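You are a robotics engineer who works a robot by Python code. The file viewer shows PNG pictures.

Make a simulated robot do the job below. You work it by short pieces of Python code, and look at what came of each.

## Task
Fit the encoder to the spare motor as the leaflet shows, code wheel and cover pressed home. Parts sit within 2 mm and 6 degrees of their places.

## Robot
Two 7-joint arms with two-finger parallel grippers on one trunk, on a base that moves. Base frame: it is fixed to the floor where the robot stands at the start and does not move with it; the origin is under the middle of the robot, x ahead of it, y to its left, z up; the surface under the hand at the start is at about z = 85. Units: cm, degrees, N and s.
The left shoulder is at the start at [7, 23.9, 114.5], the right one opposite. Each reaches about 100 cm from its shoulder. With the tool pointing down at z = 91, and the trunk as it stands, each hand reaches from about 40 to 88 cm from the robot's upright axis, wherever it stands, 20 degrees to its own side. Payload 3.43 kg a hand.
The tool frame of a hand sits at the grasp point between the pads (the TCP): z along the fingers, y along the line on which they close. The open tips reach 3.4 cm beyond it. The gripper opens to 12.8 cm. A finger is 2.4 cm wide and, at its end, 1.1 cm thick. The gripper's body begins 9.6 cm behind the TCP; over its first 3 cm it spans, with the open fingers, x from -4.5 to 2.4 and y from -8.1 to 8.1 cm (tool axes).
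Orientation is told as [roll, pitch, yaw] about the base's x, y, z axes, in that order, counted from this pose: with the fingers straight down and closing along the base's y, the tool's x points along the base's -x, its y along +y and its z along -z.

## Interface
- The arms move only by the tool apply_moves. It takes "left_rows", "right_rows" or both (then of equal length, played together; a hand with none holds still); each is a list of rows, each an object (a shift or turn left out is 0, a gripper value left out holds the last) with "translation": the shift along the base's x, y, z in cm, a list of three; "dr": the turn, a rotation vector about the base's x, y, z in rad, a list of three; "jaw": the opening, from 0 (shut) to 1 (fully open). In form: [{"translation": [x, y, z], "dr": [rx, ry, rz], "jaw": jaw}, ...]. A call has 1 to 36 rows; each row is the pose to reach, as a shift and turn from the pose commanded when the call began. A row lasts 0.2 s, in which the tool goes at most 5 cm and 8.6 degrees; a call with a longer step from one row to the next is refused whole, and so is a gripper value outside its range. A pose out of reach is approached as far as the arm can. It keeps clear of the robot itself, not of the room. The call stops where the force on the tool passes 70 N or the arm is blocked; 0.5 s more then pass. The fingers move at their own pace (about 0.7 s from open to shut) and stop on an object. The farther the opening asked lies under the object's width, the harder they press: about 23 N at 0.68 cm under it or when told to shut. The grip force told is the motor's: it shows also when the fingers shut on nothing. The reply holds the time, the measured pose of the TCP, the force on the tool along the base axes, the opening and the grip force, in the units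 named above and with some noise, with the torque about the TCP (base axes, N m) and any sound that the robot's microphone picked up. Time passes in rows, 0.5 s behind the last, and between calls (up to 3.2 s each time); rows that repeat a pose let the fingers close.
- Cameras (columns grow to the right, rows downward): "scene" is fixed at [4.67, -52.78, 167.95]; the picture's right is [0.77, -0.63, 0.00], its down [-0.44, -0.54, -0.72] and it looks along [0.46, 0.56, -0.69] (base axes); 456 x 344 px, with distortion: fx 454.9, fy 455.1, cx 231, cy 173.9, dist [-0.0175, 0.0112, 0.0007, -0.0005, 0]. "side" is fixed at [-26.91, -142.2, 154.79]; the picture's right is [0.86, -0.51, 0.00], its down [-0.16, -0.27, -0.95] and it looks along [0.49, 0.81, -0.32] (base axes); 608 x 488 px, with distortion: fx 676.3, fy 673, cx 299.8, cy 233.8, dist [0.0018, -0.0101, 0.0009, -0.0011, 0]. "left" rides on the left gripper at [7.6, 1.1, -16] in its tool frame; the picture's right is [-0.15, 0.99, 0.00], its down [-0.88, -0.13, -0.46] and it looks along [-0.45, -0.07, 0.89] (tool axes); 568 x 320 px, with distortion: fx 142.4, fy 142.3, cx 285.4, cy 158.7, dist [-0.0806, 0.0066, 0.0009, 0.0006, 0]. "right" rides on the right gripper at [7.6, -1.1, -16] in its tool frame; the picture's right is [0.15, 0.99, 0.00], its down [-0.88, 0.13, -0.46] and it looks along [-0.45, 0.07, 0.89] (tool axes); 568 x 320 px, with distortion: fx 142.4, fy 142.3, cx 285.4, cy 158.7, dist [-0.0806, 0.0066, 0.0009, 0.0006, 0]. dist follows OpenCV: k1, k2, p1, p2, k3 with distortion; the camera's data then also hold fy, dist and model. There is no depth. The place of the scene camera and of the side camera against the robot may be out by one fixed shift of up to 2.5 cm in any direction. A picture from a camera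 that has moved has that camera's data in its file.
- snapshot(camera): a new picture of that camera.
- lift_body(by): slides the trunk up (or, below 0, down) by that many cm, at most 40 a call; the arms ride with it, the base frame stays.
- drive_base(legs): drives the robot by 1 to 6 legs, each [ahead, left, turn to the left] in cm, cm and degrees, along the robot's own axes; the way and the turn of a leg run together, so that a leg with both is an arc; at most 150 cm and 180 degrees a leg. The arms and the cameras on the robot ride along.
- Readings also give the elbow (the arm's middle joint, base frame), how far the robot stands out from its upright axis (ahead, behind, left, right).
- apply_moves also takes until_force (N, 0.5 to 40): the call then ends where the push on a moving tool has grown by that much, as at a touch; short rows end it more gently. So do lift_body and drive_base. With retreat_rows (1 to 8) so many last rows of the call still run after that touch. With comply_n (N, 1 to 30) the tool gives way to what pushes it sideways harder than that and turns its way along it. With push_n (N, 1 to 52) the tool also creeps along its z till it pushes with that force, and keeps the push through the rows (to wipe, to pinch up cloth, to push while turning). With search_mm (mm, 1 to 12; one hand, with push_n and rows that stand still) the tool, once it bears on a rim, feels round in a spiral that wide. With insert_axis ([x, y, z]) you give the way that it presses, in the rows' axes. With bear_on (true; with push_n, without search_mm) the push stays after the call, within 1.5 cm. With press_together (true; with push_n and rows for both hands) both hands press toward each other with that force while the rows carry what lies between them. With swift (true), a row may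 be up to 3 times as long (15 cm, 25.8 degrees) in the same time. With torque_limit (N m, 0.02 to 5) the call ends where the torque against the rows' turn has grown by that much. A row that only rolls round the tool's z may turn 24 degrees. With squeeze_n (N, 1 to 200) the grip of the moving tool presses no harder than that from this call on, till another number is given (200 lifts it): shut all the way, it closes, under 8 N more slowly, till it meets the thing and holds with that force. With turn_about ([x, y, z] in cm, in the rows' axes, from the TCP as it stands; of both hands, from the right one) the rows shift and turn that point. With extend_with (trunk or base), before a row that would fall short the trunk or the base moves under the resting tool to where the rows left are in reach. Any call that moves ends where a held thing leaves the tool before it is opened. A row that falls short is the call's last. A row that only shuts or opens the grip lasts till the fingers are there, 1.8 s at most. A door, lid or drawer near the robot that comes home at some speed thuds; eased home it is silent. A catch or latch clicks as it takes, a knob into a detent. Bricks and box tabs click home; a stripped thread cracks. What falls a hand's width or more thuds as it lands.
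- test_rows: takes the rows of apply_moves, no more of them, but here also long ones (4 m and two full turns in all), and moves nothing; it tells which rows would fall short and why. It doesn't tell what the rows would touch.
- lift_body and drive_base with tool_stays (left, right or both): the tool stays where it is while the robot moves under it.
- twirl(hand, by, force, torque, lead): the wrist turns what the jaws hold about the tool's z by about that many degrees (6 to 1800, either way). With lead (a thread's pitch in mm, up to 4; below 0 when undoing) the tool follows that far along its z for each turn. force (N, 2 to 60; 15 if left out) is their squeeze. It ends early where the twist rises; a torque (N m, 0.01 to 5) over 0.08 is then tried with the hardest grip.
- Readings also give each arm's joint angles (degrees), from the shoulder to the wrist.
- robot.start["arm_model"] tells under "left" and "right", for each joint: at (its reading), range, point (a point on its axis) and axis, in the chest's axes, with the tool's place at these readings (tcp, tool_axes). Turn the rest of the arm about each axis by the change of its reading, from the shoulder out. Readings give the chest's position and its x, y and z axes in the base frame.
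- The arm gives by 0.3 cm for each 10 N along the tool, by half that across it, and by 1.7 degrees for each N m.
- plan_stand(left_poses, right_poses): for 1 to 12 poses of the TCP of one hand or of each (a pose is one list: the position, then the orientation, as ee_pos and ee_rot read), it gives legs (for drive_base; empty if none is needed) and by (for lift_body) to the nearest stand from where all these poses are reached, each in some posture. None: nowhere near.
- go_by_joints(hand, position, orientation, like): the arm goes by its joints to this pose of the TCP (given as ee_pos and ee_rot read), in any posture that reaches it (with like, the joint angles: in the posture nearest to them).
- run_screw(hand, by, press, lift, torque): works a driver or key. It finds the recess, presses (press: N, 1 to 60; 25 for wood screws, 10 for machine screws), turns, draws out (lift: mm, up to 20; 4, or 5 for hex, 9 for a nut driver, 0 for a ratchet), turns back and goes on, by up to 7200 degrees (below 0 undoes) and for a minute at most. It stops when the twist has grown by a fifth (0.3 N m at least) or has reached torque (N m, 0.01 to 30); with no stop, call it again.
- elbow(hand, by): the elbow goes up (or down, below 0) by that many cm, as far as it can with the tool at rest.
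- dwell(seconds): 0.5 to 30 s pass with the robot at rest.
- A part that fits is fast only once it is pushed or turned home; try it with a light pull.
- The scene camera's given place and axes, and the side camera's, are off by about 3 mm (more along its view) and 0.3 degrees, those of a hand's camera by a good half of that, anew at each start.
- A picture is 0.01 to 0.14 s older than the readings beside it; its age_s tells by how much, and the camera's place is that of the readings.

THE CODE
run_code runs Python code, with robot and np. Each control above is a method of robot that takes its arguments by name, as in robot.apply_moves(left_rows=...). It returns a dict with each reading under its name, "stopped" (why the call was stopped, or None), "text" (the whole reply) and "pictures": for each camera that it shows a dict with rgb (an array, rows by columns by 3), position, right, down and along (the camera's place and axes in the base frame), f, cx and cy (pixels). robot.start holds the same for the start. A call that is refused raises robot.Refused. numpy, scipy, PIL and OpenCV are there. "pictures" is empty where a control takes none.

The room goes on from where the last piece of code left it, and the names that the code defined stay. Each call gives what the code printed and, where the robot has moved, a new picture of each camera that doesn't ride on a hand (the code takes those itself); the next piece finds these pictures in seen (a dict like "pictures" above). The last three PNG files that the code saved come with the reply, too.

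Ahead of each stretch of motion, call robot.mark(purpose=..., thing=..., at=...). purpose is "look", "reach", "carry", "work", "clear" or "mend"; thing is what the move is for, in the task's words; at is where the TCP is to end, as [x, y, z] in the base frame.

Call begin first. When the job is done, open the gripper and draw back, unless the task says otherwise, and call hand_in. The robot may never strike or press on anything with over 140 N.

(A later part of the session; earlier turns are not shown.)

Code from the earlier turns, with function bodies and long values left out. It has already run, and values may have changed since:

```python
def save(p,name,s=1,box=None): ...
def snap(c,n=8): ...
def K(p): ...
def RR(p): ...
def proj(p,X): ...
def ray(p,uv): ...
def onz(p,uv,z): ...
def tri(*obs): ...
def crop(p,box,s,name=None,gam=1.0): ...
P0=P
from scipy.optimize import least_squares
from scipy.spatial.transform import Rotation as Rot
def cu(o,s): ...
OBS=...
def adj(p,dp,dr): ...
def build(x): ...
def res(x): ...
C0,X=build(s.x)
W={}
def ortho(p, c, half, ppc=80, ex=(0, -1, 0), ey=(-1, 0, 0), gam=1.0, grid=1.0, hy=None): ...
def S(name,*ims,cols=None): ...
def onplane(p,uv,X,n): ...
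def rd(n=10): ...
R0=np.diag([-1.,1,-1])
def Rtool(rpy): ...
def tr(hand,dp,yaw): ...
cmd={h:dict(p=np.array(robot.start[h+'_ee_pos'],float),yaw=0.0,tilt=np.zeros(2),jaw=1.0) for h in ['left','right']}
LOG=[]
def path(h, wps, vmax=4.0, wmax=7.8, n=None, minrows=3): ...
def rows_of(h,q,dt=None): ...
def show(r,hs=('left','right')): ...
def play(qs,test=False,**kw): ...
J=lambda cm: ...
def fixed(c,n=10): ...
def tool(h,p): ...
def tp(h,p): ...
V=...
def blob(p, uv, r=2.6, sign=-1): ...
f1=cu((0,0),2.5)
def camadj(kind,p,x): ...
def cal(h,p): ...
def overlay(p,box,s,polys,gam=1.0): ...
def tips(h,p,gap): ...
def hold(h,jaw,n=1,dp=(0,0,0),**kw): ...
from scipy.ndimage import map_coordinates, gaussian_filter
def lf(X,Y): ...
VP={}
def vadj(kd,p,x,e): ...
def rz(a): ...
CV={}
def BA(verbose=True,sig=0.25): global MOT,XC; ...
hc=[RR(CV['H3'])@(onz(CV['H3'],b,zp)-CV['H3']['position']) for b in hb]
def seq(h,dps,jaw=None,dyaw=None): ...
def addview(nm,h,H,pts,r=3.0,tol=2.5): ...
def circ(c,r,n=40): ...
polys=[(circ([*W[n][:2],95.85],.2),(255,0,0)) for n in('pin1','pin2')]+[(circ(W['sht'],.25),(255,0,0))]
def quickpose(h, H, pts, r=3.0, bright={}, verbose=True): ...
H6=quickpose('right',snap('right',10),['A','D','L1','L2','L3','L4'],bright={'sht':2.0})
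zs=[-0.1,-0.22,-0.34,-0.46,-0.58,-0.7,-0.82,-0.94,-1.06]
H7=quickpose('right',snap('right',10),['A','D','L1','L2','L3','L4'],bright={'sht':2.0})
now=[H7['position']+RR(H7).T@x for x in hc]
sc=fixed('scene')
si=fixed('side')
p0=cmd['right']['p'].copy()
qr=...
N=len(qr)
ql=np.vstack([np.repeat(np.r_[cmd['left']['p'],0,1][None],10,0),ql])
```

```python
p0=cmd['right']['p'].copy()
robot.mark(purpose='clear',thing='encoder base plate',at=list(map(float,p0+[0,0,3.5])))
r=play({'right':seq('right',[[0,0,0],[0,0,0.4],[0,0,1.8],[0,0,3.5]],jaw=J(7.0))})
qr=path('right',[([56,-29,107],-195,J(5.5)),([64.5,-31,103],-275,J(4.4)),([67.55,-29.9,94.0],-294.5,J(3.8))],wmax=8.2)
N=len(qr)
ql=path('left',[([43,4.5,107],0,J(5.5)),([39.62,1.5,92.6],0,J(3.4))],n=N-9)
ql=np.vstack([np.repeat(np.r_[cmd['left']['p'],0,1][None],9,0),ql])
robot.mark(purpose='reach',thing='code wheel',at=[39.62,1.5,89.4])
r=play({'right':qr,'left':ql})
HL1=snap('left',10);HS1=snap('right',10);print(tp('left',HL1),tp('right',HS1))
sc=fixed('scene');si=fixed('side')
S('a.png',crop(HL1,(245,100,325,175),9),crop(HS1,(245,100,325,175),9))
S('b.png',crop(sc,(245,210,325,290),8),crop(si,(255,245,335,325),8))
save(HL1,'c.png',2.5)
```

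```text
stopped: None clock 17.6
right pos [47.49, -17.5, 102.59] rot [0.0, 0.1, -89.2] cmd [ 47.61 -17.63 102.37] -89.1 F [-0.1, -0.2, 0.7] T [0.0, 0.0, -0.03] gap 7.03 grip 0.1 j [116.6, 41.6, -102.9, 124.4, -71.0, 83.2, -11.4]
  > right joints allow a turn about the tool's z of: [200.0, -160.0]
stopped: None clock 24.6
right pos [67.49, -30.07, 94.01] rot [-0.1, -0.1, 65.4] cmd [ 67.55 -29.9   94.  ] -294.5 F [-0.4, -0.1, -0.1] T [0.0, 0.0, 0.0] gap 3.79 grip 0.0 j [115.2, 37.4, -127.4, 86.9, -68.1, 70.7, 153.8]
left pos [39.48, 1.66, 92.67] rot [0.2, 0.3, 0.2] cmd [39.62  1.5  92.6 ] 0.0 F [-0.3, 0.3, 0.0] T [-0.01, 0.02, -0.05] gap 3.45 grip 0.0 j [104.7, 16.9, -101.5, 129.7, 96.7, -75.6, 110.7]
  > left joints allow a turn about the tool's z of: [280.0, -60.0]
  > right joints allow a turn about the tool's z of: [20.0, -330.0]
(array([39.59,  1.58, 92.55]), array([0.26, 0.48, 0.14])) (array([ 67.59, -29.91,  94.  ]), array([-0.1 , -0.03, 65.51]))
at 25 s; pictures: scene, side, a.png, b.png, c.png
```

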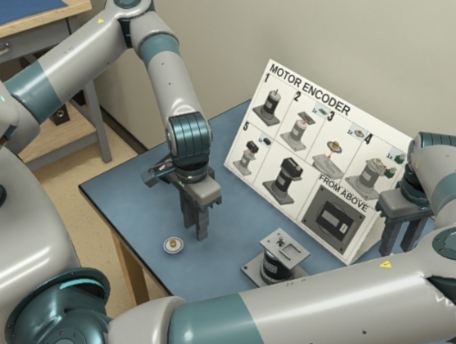

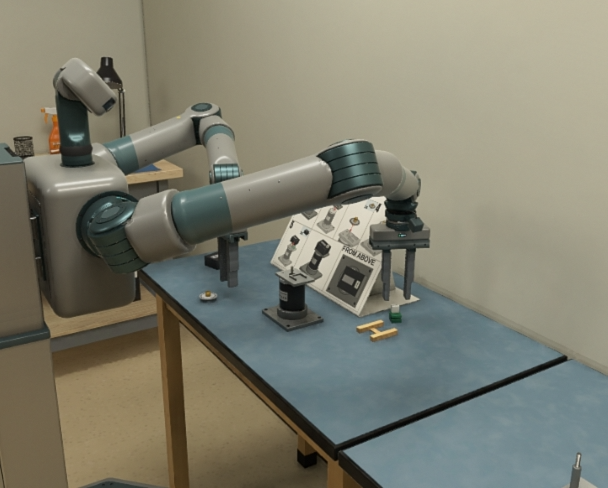

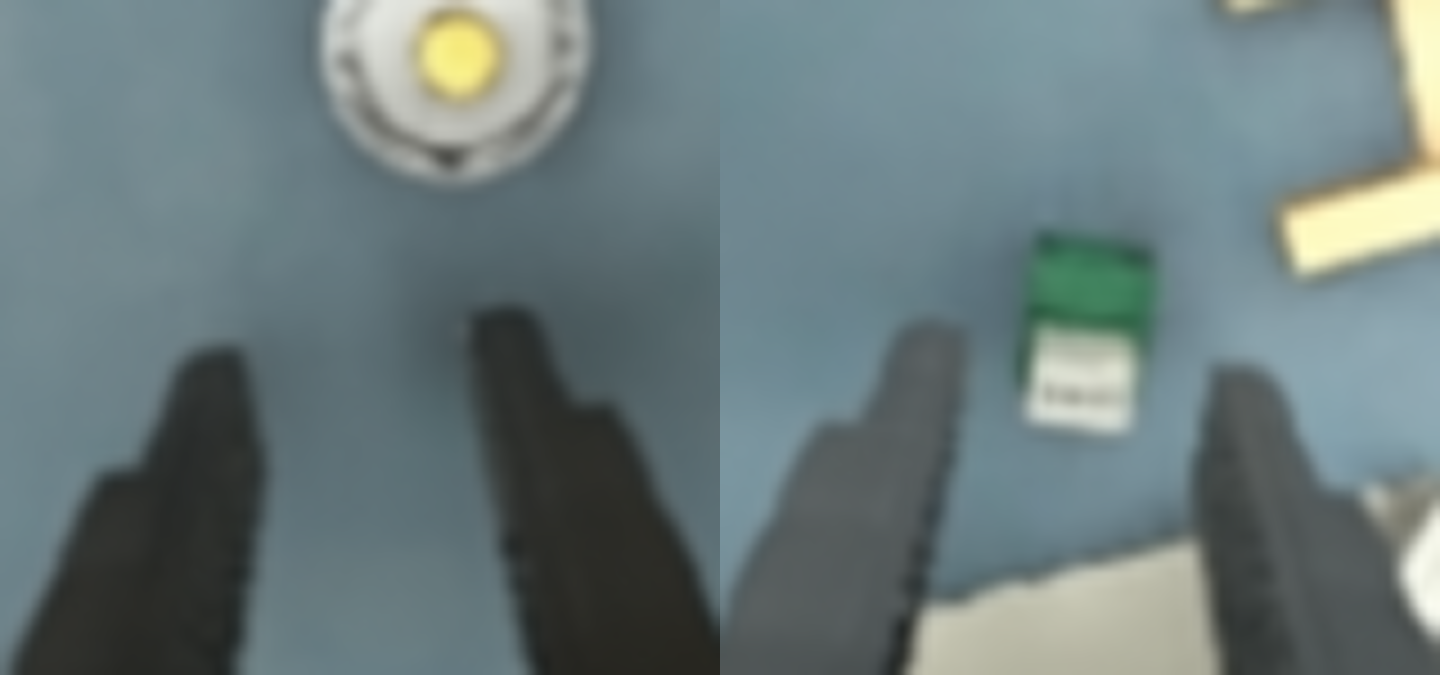

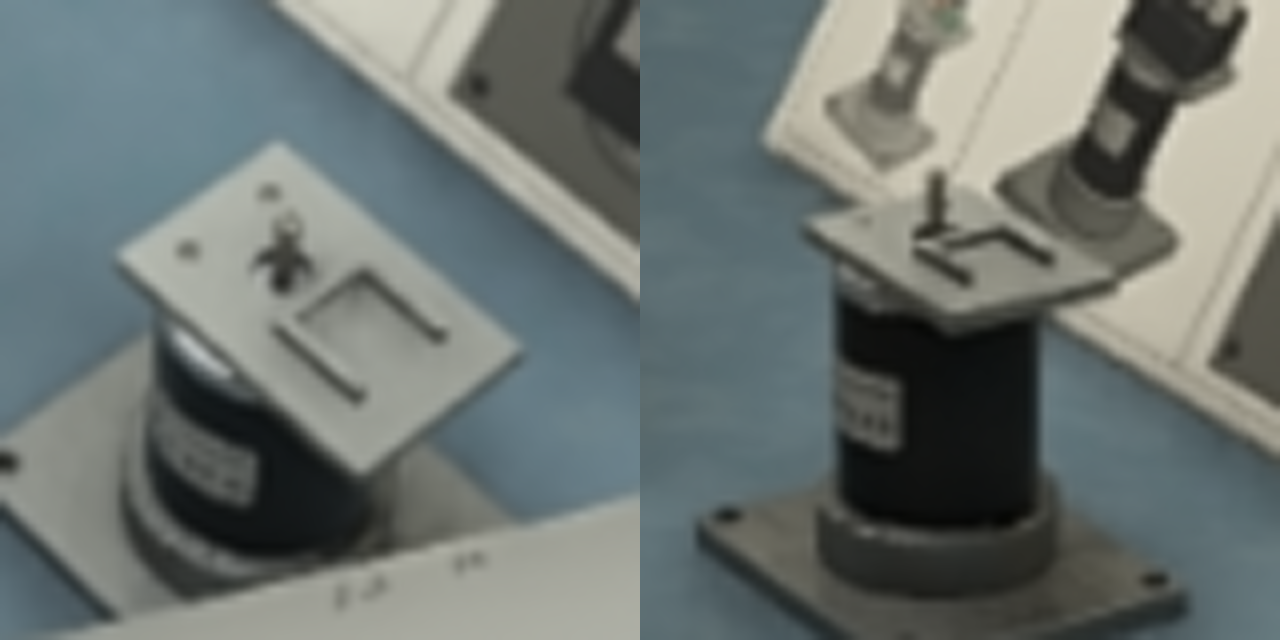

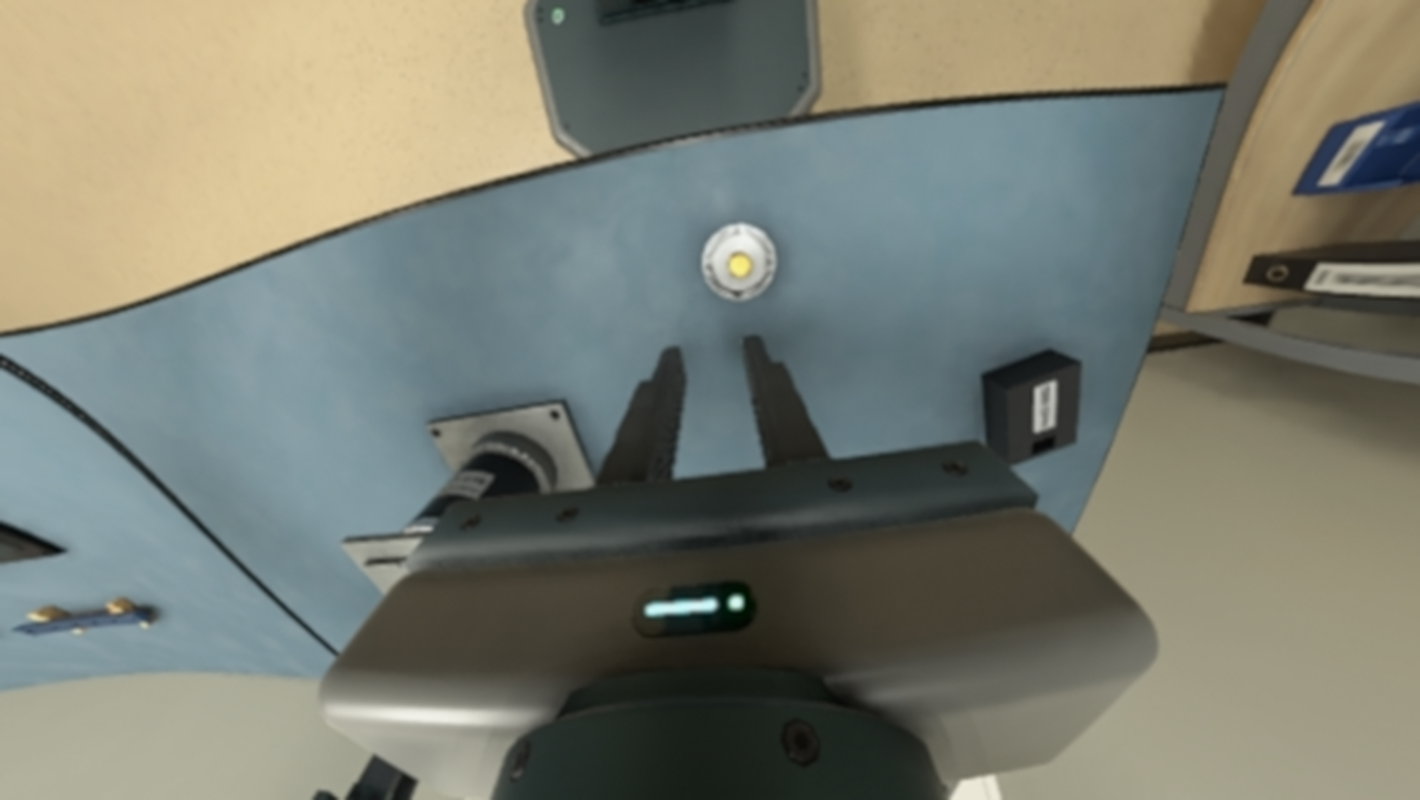

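```python
print(LOG[-1]['text'])
S('a.png',crop(P0['scene'],(150,215,225,270),9),crop(sc,(150,215,225,270),9),crop(P0['side'],(185,270,260,325),9),crop(si,(185,270,260,325),9),cols=2)
crop(HL1,(270,80,322,130),20,'b.png')
X,e=tri((sc,(173.3,242.0)),(si,(207.5,293.5)),(cal('left',HL1),cu((245,100),9)(458,55))); print(X,e)
```

```text
clock: 24.6
left_ee_pos: [39.48, 1.66, 92.67]
left_ee_rot: [0.2, 0.3, 0.2]
left_ft_force: [-0.3, 0.3, 0.0]
left_ft_torque: [-0.01, 0.02, -0.05]
left_finger_gap: 3.45
left_grip_force: 0.0
left_joint angles: [104.7, 16.9, -101.5, 129.7, 96.7, -75.6, 110.7]
left_elbow: [47.66, 33.22, 124.5]
right_ee_pos: [67.49, -30.07, 94.01]
right_ee_rot: [-0.1, -0.1, 65.4]
right_ft_force: [-0.4, -0.1, -0.1]
right_ft_torque: [0.0, 0.0, 0.0]
right_finger_gap: 3.79
right_grip_force: 0.0
right_joint angles: [115.2, 37.4, -127.4, 86.9, -68.1, 70.7, 153.8]
right_elbow: [40.16, -47.88, 127.65]
left joints allow a turn about the tool's z of: [280.0, -60.0]
right joints allow a turn about the tool's z of: [20.0, -330.0]
trunk travel left (down, up): [-62.5, 31.5]
robot x, y, heading: [-0.42, 0.23, -0.0]
stands out: [74.4, 29.9, 40.9, 56.8]
chest position: [0.58, -0.11, 114.49]
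chest axes: [[1.0, 0.0, -0.0044], [0.0, 1.0, 0.0009], [0.0044, -0.0009, 1.0]]
[34.94  3.87 86.27] [array([-0.44,  0.8 ]), array([ 0.17, -0.37]), array([0.35, 0.73])]
at 25 s; pictures: a.png, b.png
```

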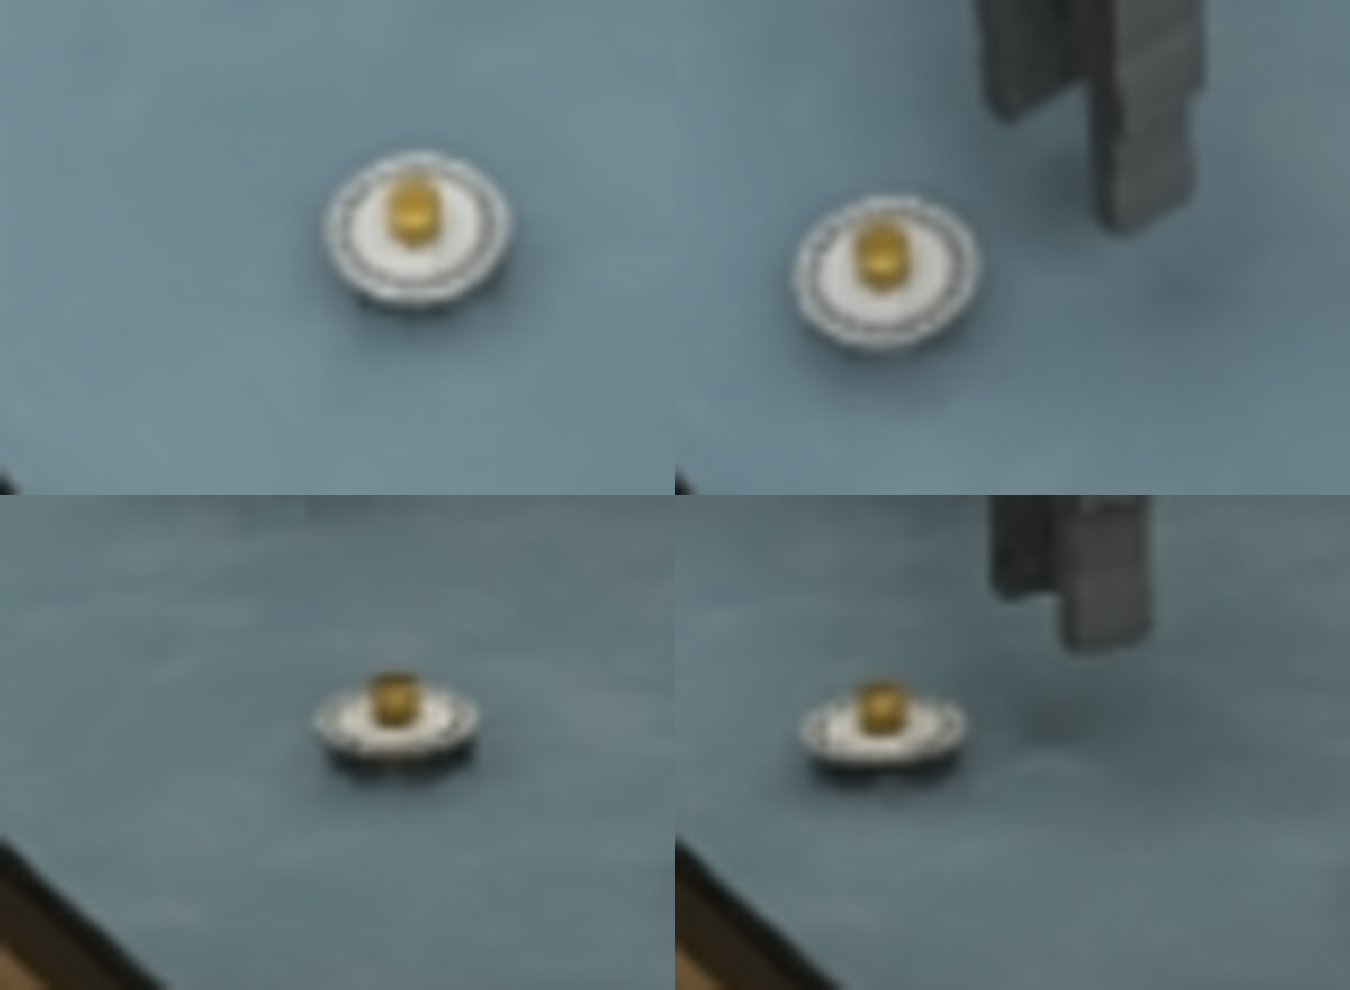

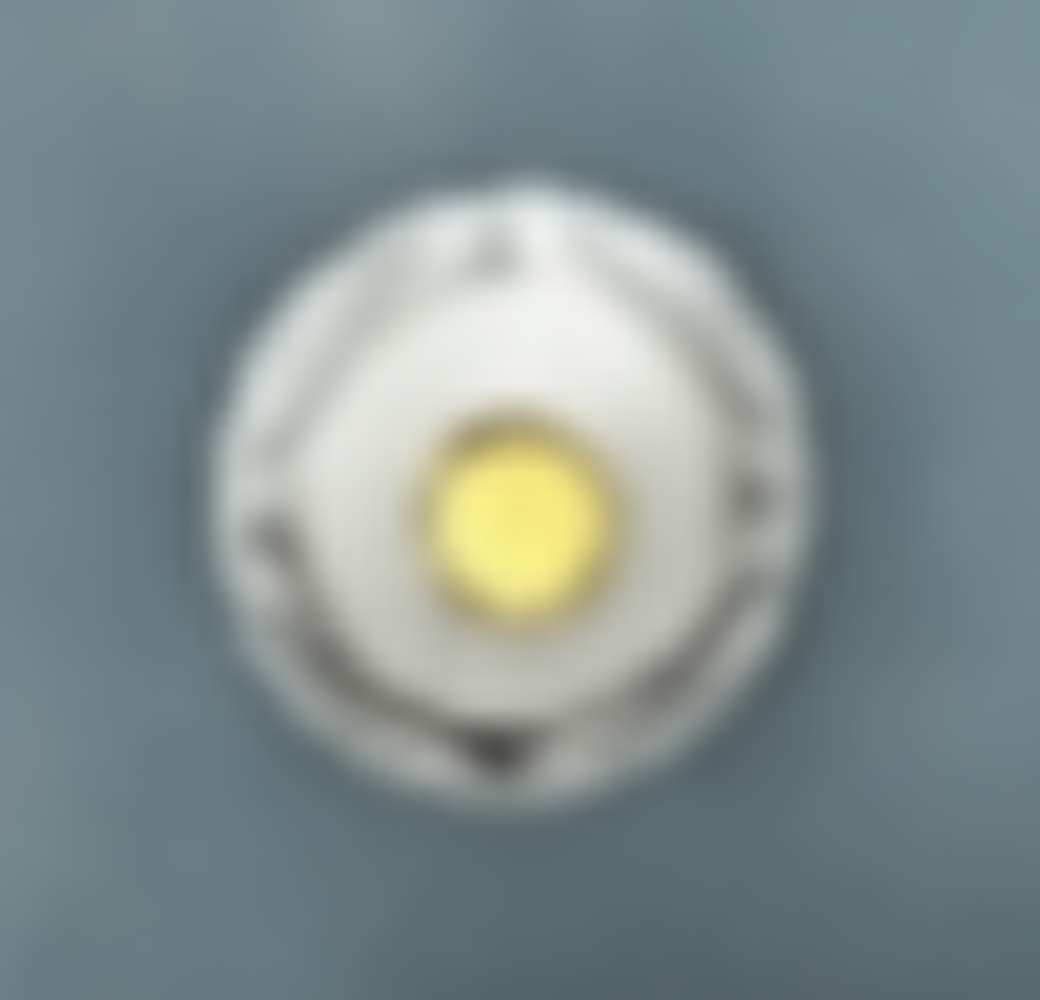

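```python
def edgepts(p,X,Nrm,w=2.5,pol=-1,chan=None,mingrad=4):
    # X model points, Nrm outward 3D directions; pol=-1: brighter inside
    g=p['rgb'].mean(2) if chan is None else p['rgb']@np.array(chan,np.float32)
    uv=proj(p,X); n=proj(p,X+0.05*Nrm)-uv
    tn=np.gradient(uv,axis=0); tn/=np.linalg.norm(tn,axis=1)[:,None]+1e-9
    nn=np.stack([tn[:,1],-tn[:,0]],1); nn*=np.sign((nn*n).sum(1))[:,None]
    s=np.arange(-w,w+.01,.1); S_=uv[:,None]+s[None,:,None]*nn[:,None]
    f=lambda d:map_coordinates(g,[S_[...,1]+d*nn[:,None,1],S_[...,0]+d*nn[:,None,0]],order=3,mode='nearest')
    d=f(.5)-f(-.5); d=np.abs(d) if pol==0 else d*pol
    k=d.argmax(1); ok=(k>0)&(k<len(s)-1)&(d.max(1)>mingrad)
    return uv+s[k][:,None]*nn,nn,ok
def fitcirc(views,c,r,arcs=None,fix={},pol=-1,chan=None,w=2.0):
    x=np.r_[c,r]; 
    for it in range(3):
        E=[]
        for i,p in enumerate(views):
            a=np.radians(np.linspace(*(arcs[i] if arcs and arcs[i] else (0,355)),60)); d=np.stack([np.cos(a),np.sin(a),0*a],1)
            e,nn,ok=edgepts(p,x[:3]+x[3]*d,d,w if it==0 else 1.3,pol,chan); E.append((p,d[ok],e[ok],nn[ok]))
        def res(x): return np.concatenate([((proj(p,x[:3]+x[3]*d)-e)*nn).sum(1) for p,d,e,nn in E]+[[100*(x[k]-v) for k,v in fix.items()]])
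        s=least_squares(res,x,loss='soft_l1',f_scale=.25); x=s.x
    return x,np.std(s.fun),[len(e[1]) for e in E]
HL1q=quickpose('left',HL1,['A','B'],r=2.5)
print(fitcirc([C0['scene'],C0['side'],CV['left'],CV['right']],[39.62,1.5,85.85],2.3))
wf=fitcirc([sc,si,HL1q],[34.9,3.85,85.85],2.3); print(wf)
print('hub',fitcirc([HL1q],[34.9,3.85,87.0],.7,fix={2:87.0},chan=(.5,.5,-1)))
c=cmd['left']; wc=wf[0]
q=path('left',[([wc[0]+.8,wc[1]-.4,92.2],0,J(3.4)),([wc[0],wc[1],91.2],0,J(3.4)),([wc[0],wc[1],89.4],0,J(3.0))],vmax=1.5)
play({'left':q},test=True)
S('a.png',overlay(HL1q,(255,85,325,165),12,tips('left',HL1,3.4)+[(circ(wc[:3],wc[3]),(255,0,0))]))
```

```text
tcp [39.62  1.6  92.56] rpy [0.26 0.48 0.16] {'A': [0.0, 0.0], 'B': [-0.0, 0.0]}
(array([39.62,  1.6 , 85.79,  2.29]), np.float64(0.3037736925554631), [60, 55, 60, 43])
(array([34.85,  3.84, 85.7 ,  2.29]), np.float64(0.27757582417365406), [60, 58, 60])
hub (array([34.79,  3.8 , 87.  ,  0.64]), np.float64(0.10819515453901794), [60])
every row is in reach
at 25 s; pictures: scene, side, a.png
```

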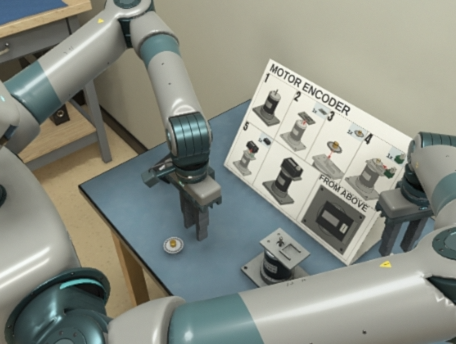

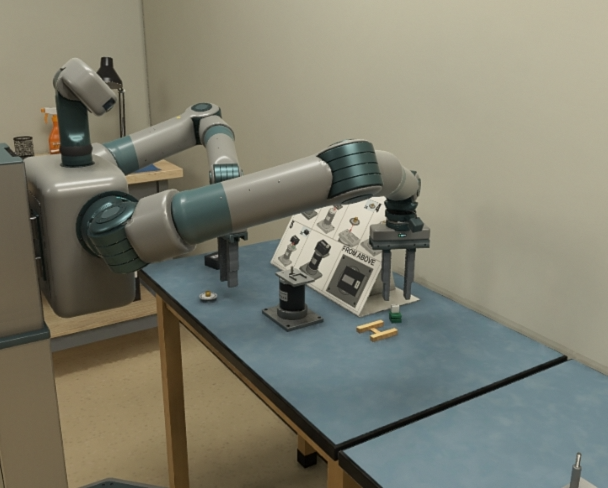

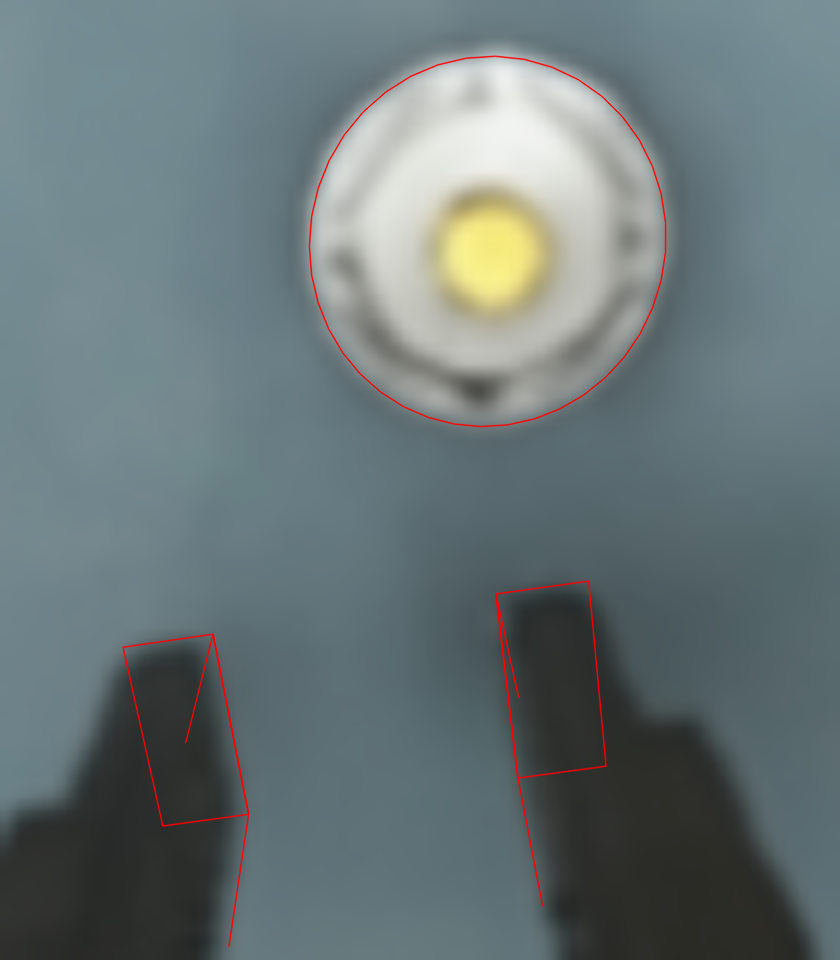

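```python
robot.mark(purpose='reach',thing='code wheel',at=[34.83,3.83,89.4])
g=np.array([34.83,3.75,89.42])
q=path('left',[(g+[1.0,-.45,2.6],0,J(3.4)),(g+[0.1,-.05,1.4],0,J(3.2)),(g,0,J(2.8))],vmax=1.5)
r=play({'left':q})
HL2=quickpose('left',snap('left',10),['A','B'],r=2.5)
sc=fixed('scene');si=fixed('side')
f=fitcirc([HL2],[34.83,3.83,85.78],2.29,arcs=[(115,245)],fix={2:85.78,3:2.31}); print(f)
print('hub',fitcirc([HL2],[34.83,3.83,87.0],.65,fix={2:87.0},chan=(.5,.5,-1)))
S('a.png',overlay(HL2,(255,105,325,175),12,tips('left',V.get('x',(0,snap('left',1)))[1],2.8)+[(circ(f[0][:3],f[0][3]),(255,0,0))]))
S('b.png',crop(sc,(150,215,200,265),13),crop(si,(185,265,235,315),13))
```

```text
stopped: None clock 26.5
left pos [34.69, 3.79, 89.67] rot [0.1, 0.3, 0.1] cmd [34.83  3.75 89.42] 0.0 F [-0.4, -1.0, -0.6] T [-0.02, -0.02, -0.03] gap 2.84 grip 0.1 j [102.5, 16.7, -104.9, 139.0, 89.6, -73.6, 121.0]
  > left joints allow a turn about the tool's z of: [290.0, -50.0]
tcp [34.72  3.71 89.6 ] rpy [0.34 0.46 0.38] {'B': [0.1, -0.0]}
(array([34.88,  3.65, 85.78,  2.31]), np.float64(0.154221927393511), [49])
hub (array([34.67,  3.67, 87.  ,  0.69]), np.float64(0.15821202365009454), [60])
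at 27 s; pictures: scene, side, a.png, b.png
```

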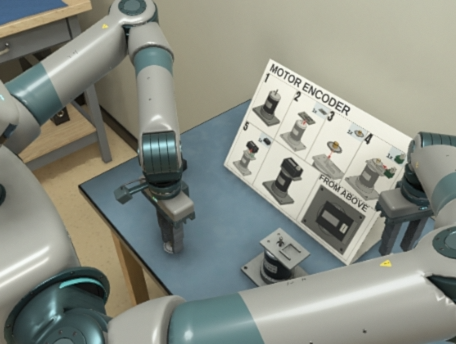

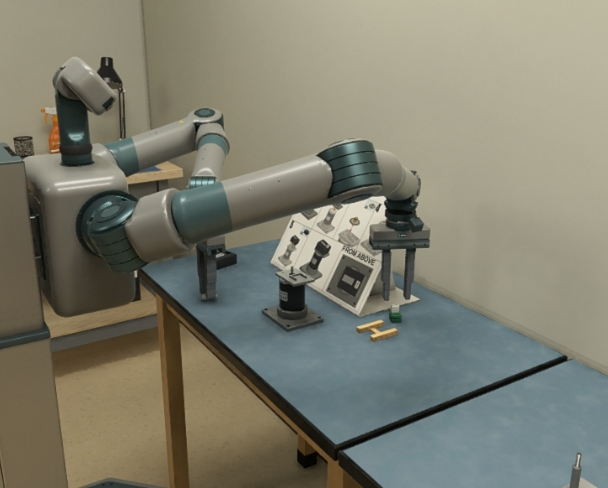

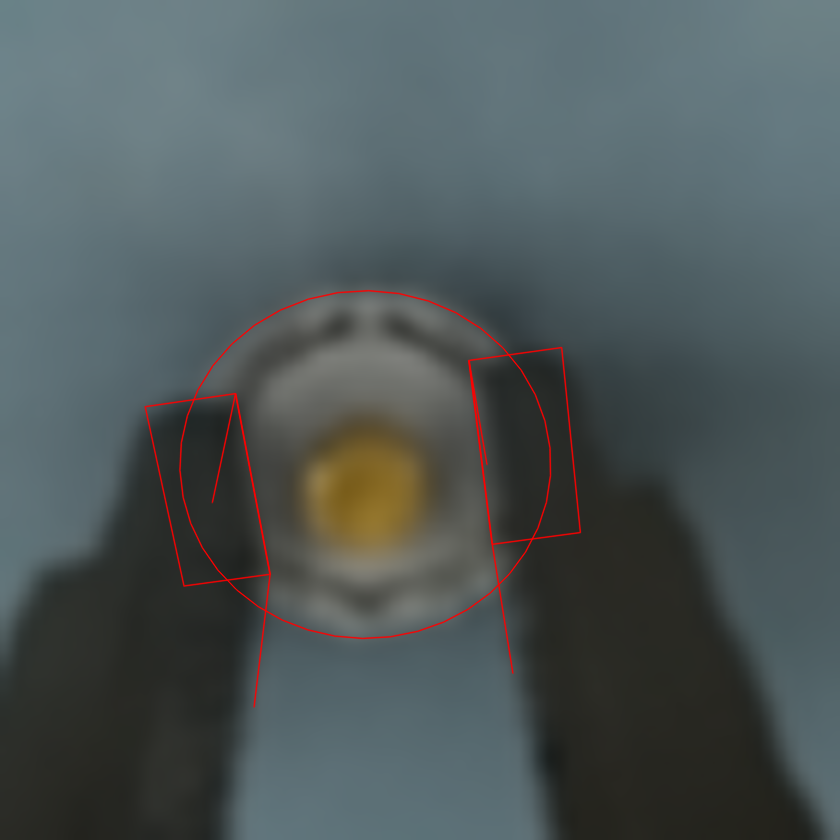

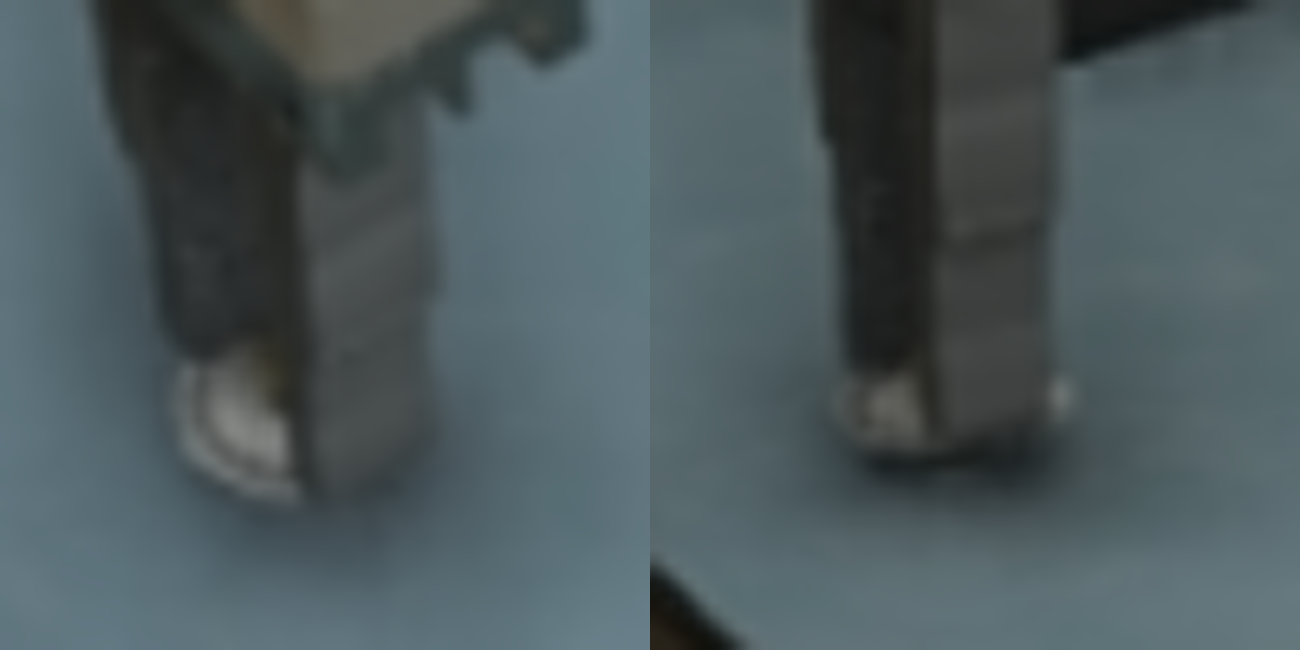

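```python
r=play({'left':seq('left',[[0.08,0,-0.2]])})  if False else None
q=np.vstack([seq('left',[[0.08,0,-0.22]],jaw=J(2.2)),seq('left',[[0.08,0,-0.22]],jaw=0)])
r=play({'left':q})
HL3r=snap('left',10); HL3=quickpose('left',HL3r,['A','B'],r=2.5)
assert 0.9<r['left_finger_gap']<1.6
p0=cmd['left']['p'].copy()
goal=np.array([47.67,-16.2,102.65])
robot.mark(purpose='carry',thing='code wheel',at=[47.67,-16.17,101.0])
q=path('left',[(p0+[0.3,-0.5,4.5],0,0),([40.5,-5,102.5],0,0),(goal+[-1.5,2.4,1.6],0,0),(goal,0,0)],vmax=3.2)
r=play({'left':q})
HL4r=snap('left',10); HL4=quickpose('left',HL4r,['A','B'],r=3)
sc=fixed('scene');si=fixed('side')
S('a.png',crop(HL3,(245,85,335,185),7),crop(HL4,(245,85,335,185),7))
S('b.png',crop(sc,(250,205,310,275),11),crop(si,(262,235,322,305),11))
```

```text
stopped: None clock 27.2
left pos [34.81, 3.73, 89.44] rot [0.1, 0.3, 0.1] cmd [34.91  3.75 89.2 ] 0.0 F [-0.2, -1.7, 6.2] T [0.03, 0.0, -0.02] gap 1.31 grip 22.9 j [102.4, 16.6, -105.0, 138.8, 89.5, -73.6, 121.0]
  > left joints allow a turn about the tool's z of: [290.0, -50.0]
tcp [34.62  3.85 89.47] rpy [0.29 0.48 0.29] {'A': [0.0, -1.4], 'B': [-0.0, 0.2]}
stopped: None clock 30.6
left pos [47.47, -16.13, 102.67] rot [0.1, 0.3, 0.1] cmd [ 47.67 -16.2  102.65] 0.0 F [0.8, 0.7, 0.0] T [-0.01, 0.01, -0.04] gap 1.31 grip 23.1 j [110.0, -4.1, -93.7, 92.7, 109.8, -84.2, 95.3]
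  > left joints allow a turn about the tool's z of: [270.0, -100.0]
tcp [ 47.58 -16.19 102.61] rpy [0.27 0.36 0.24] {'A': [0.0, 0.2], 'B': [-0.0, -0.0]}
at 31 s; pictures: scene, side, a.png, b.png
```

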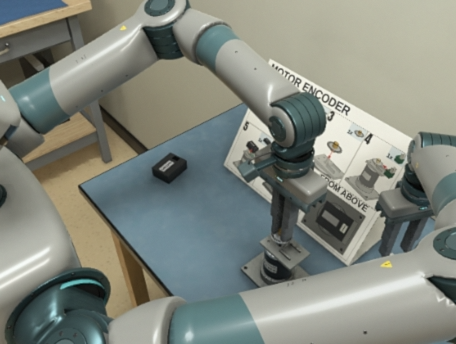

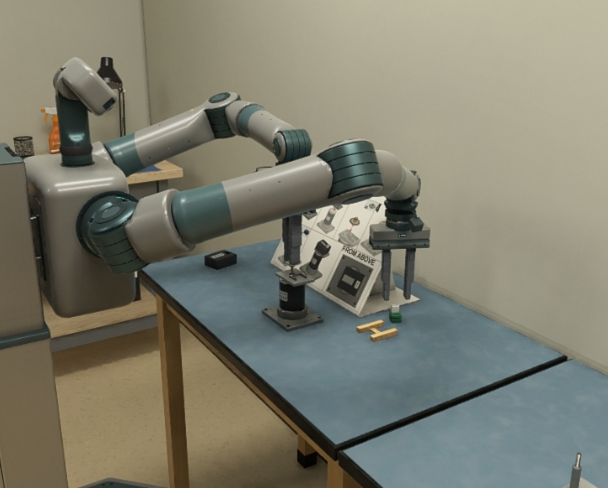

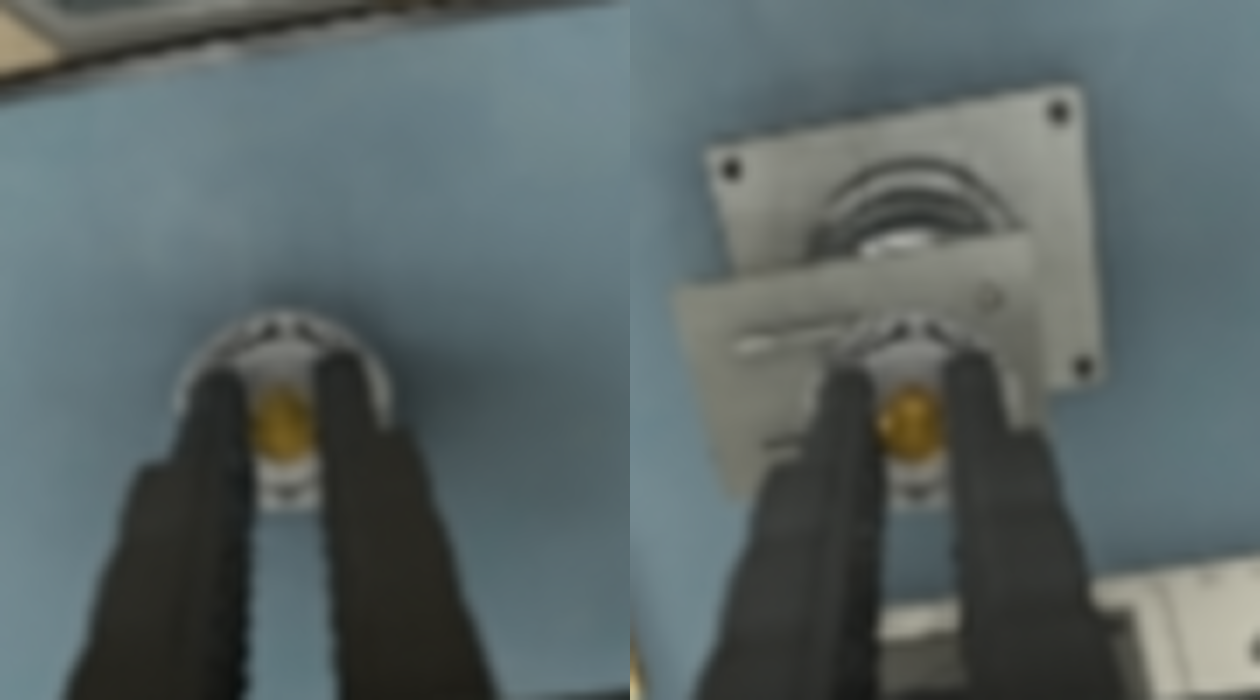

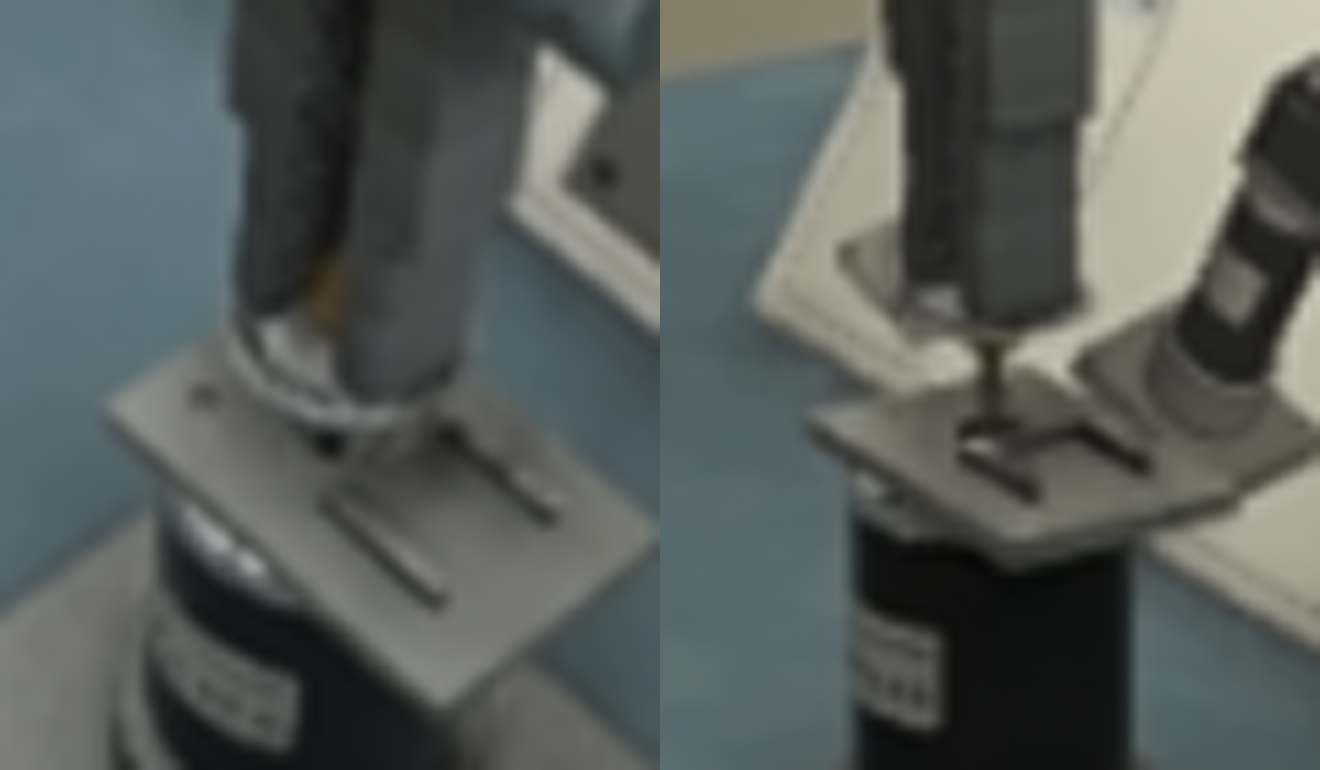

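```python
addview('HL4','left',HL4r,['A','B','D','L3','L4'])
addview('HL1','left',HL1,['A','B'],r=2.5)
OBS['label'].append(('HL1',f1(1045,406)))
BA(False)
HL4=CV['HL4']
sc=fixed('scene');si=fixed('side')
zt=tool('left',HL4r)[0][2]+VP['HL4'][2]
zd=zt-3.66
f=fitcirc([HL4],[47.6,-16.2,zd],2.29,arcs=[(125,235)],fix={2:zd,3:2.3},pol=0); print('disc front',f)
HL3=quickpose('left',HL3r,['B'],r=2.5)
f3=fitcirc([HL3],[34.8,3.8,85.78],2.29,arcs=[(90,265)],fix={2:85.78}); print('disc at pick',f3)
f3b=fitcirc([HL3],[34.8,3.8,85.78],2.29,arcs=[(-15,15)],fix={1:f3[0][1],2:85.78,3:f3[0][3]}); print('rear',f3b)
wcam=RR(HL3)@(f3[0][:3]-HL3['position']); print('wheel now',HL4['position']+RR(HL4).T@wcam)
print('hub',fitcirc([HL4],[47.6,-16.2,zd+1.2],.68,fix={2:zd+1.2},chan=(.5,.5,-1)))
f=fitcirc([sc],[47.6,-16.2,zd],2.29,arcs=[(130,270)],fix={2:zd,3:2.3},pol=-1); print('scene',f)
wn=HL4['position']+RR(HL4).T@wcam
PL=lambda z:np.array([MOT[0],MOT[1],z])+np.array([[-2.8,3,0],[2.8,3,0],[2.8,-5.4,0],[-2.8,-5.4,0],[-2.8,3,0]])@rz(MOT[2]).T
pol=[(circ(wn,2.3),(255,0,0)),(PL(95.85),(0,255,0)),(circ([*W['pin1'][:2],95.85],.25),(0,255,0)),(circ(W['sht'],.25),(0,255,255)),(circ(wn-[0,0,.72],.7),(255,255,0))]
S('a.png',overlay(HL4,(245,110,315,170),18,pol))
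S('b.png',overlay(sc,(258,218,313,273),12,pol),overlay(si,(270,250,325,305),12,pol))
```

```text
A [305.77 101.32] [ 0.04 -0.74] True
B [258.94 109.22] [ 0.06 -0.5 ] True
D [309.24 137.65] [ 0.17 -0.56] True
L3 [313.73 174.35] [-2.57  0.67] False
L4 [273.92 179.92] [45.9   4.21] False
A [221.62 165.69] [-0.15 -0.18] True
B [174.03 172.88] [-0.13 -0.17] True
shift [ 1.11  0.21 -0.3 ] motor [ 47.65 -16.17   0.96   4.21   5.22  85.9 ]
scene [-0.01  0.1   0.07] [-0.01  0.15  0.04]
side [ 0.05 -0.09 -0.08] [ 0.01 -0.08 -0.02]
left [0.02 0.19 0.01] [-0.08  0.11  0.09]
right [0.03 0.03 0.06] [ 0.04  0.2  -0.08]
left [-0.01  0.02  0.04] [0.07 0.01 0.04] tcp [ 55.16  11.03 122.29]
right [-0.02  0.03 -0.03] [0.   0.07 0.06] tcp [ 45.67 -25.46 121.65]
H1 [-0.07 -0.03 -0.02] [-0.01  0.    0.04] tcp [ 59.47 -33.19  92.85]
H2 [0.07 0.08 0.  ] [ 0.01 -0.   -0.04] tcp [ 59.9  -33.11  89.49]
H3 [-0.08 -0.07  0.03] [-0.01  0.01  0.07] tcp [ 59.96 -33.1   89.46]
H4 [ 0.01 -0.01  0.08] [ 0.   -0.04 -0.04] tcp [ 47.79 -17.5  101.81]
H5 [ 0.03  0.   -0.08] [-0.03  0.01 -0.03] tcp [ 47.58 -17.28  99.25]
HL4 [ 0.03 -0.    0.01] [ 0.   -0.02 -0.02] tcp [ 47.5  -16.17 102.61]
HL1 [ 0.02 -0.01 -0.04] [-0.03  0.01 -0.03] tcp [39.6   1.57 92.51]
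disc front (array([ 47.83, -16.71,  98.95,   2.3 ]), np.float64(0.4749653338865664), [39])
tcp [34.65  3.82 89.5 ] rpy [0.32 0.47 0.25] {'B': [-0.0, -0.1]}
disc at pick (array([34.97,  3.71, 85.78,  2.38]), np.float64(0.19319847256853637), [56])
rear (array([34.76,  3.71, 85.78,  2.38]), np.float64(0.09779135302846455), [60])
wheel now [ 47.83 -16.28  98.89]
hub (array([ 47.49, -16.24, 100.15,   0.66]), np.float64(0.43011557319634547), [60])
scene (array([ 47.68, -16.24,  98.95,   2.3 ]), np.float64(0.1347422083628522), [55])
at 31 s; pictures: a.png, b.png
```

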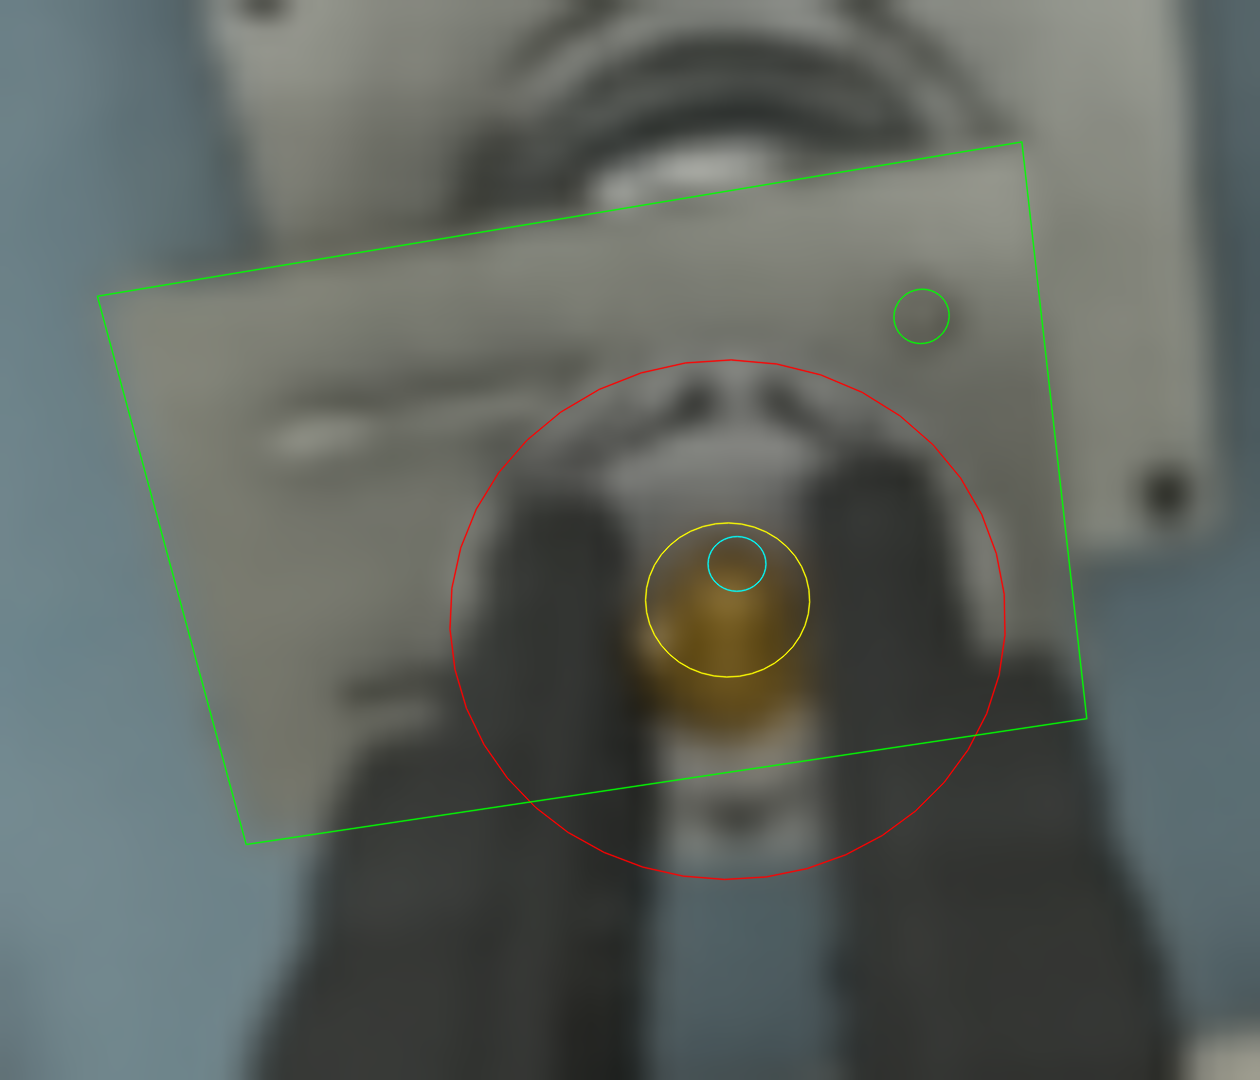

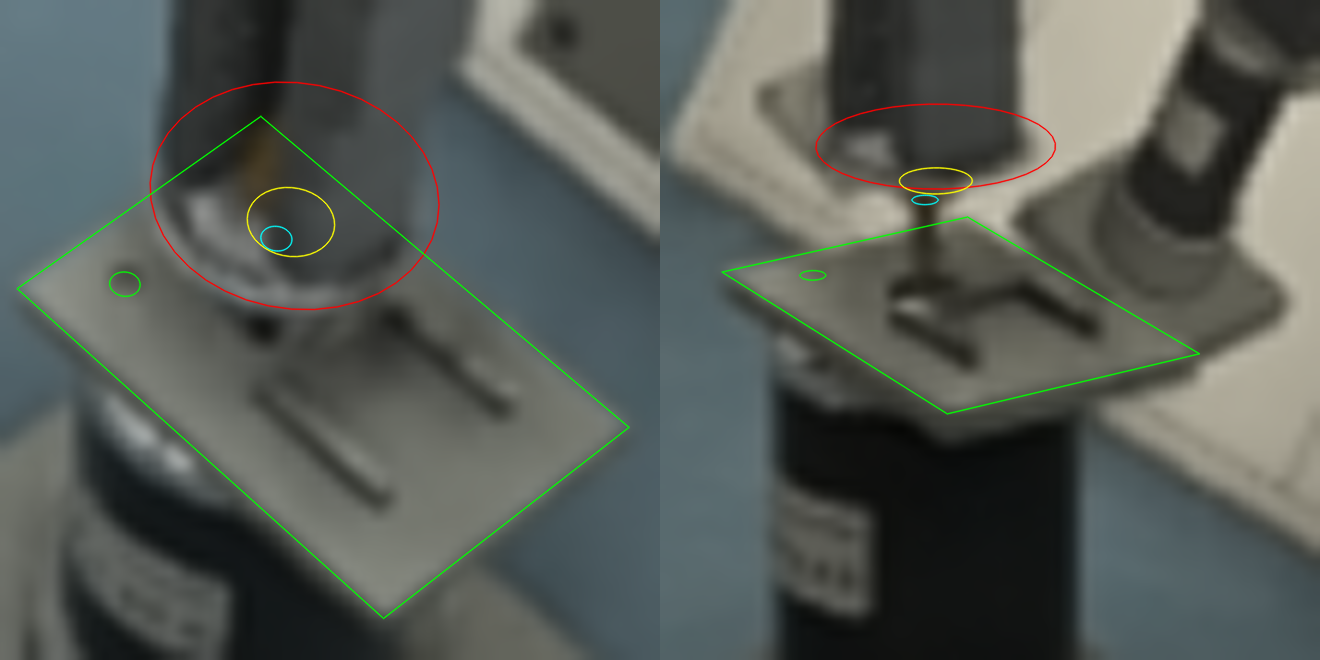

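```python
wcam=RR(HL3)@(np.array([34.85,3.73,85.78])-HL3['position'])
def wheelnow(show_=True):
    H=quickpose('left',snap('left',10),['A','B','D'],r=3); wn=H['position']+RR(H).T@wcam
    sc=fixed('scene');si=fixed('side')
    print('wheel',wn,'shaft',W['sht'],'scene',fitcirc([sc],wn,2.29,arcs=[(130,270)],fix={2:wn[2]+.03,3:2.3},pol=-1))
    pol=[(circ(wn,2.3),(255,0,0)),(PL(95.85),(0,255,0))]
    S('a.png',overlay(H,(245,105,320,170),16,pol))
    S('b.png',overlay(sc,(258,218,313,273),12,pol),overlay(si,(270,250,325,305),12,pol))
    return H,wn
robot.mark(purpose='work',thing='code wheel',at=[47.55,-16.1,100.2])
zs=[-0.1,-0.25,-0.38,-0.5,-0.62,-0.74,-0.86,-0.98,-1.1,-1.25,-1.4]
r=play({'left':seq('left',[[-0.04,0.08,z] for z in zs])},until_force=6)
HL5,wn=wheelnow()
```

```text
stopped: None clock 33.2
left pos [47.65, -16.06, 101.4] rot [0.0, 0.4, 0.3] cmd [ 47.63 -16.12 101.25] 0.0 F [-1.8, -2.9, 0.6] T [-0.1, 0.1, 0.0] gap 1.31 grip 23.1 j [108.9, -3.8, -94.4, 93.4, 108.7, -83.3, 95.7]
  > left joints allow a turn about the tool's z of: [270.0, -100.0]
tcp [ 47.59 -16.05 101.35] rpy [0.2  0.63 0.31] {'A': [0.1, -0.1], 'B': [-0.1, 0.0], 'D': [-0.0, 0.1]}
wheel [ 47.78 -16.15  97.63] shaft [ 47.65 -16.17  97.78] scene (array([ 47.81, -16.09,  97.66,   2.3 ]), np.float64(0.10107483474960821), [60])
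at 33 s; pictures: scene, side, a.png, b.png
```

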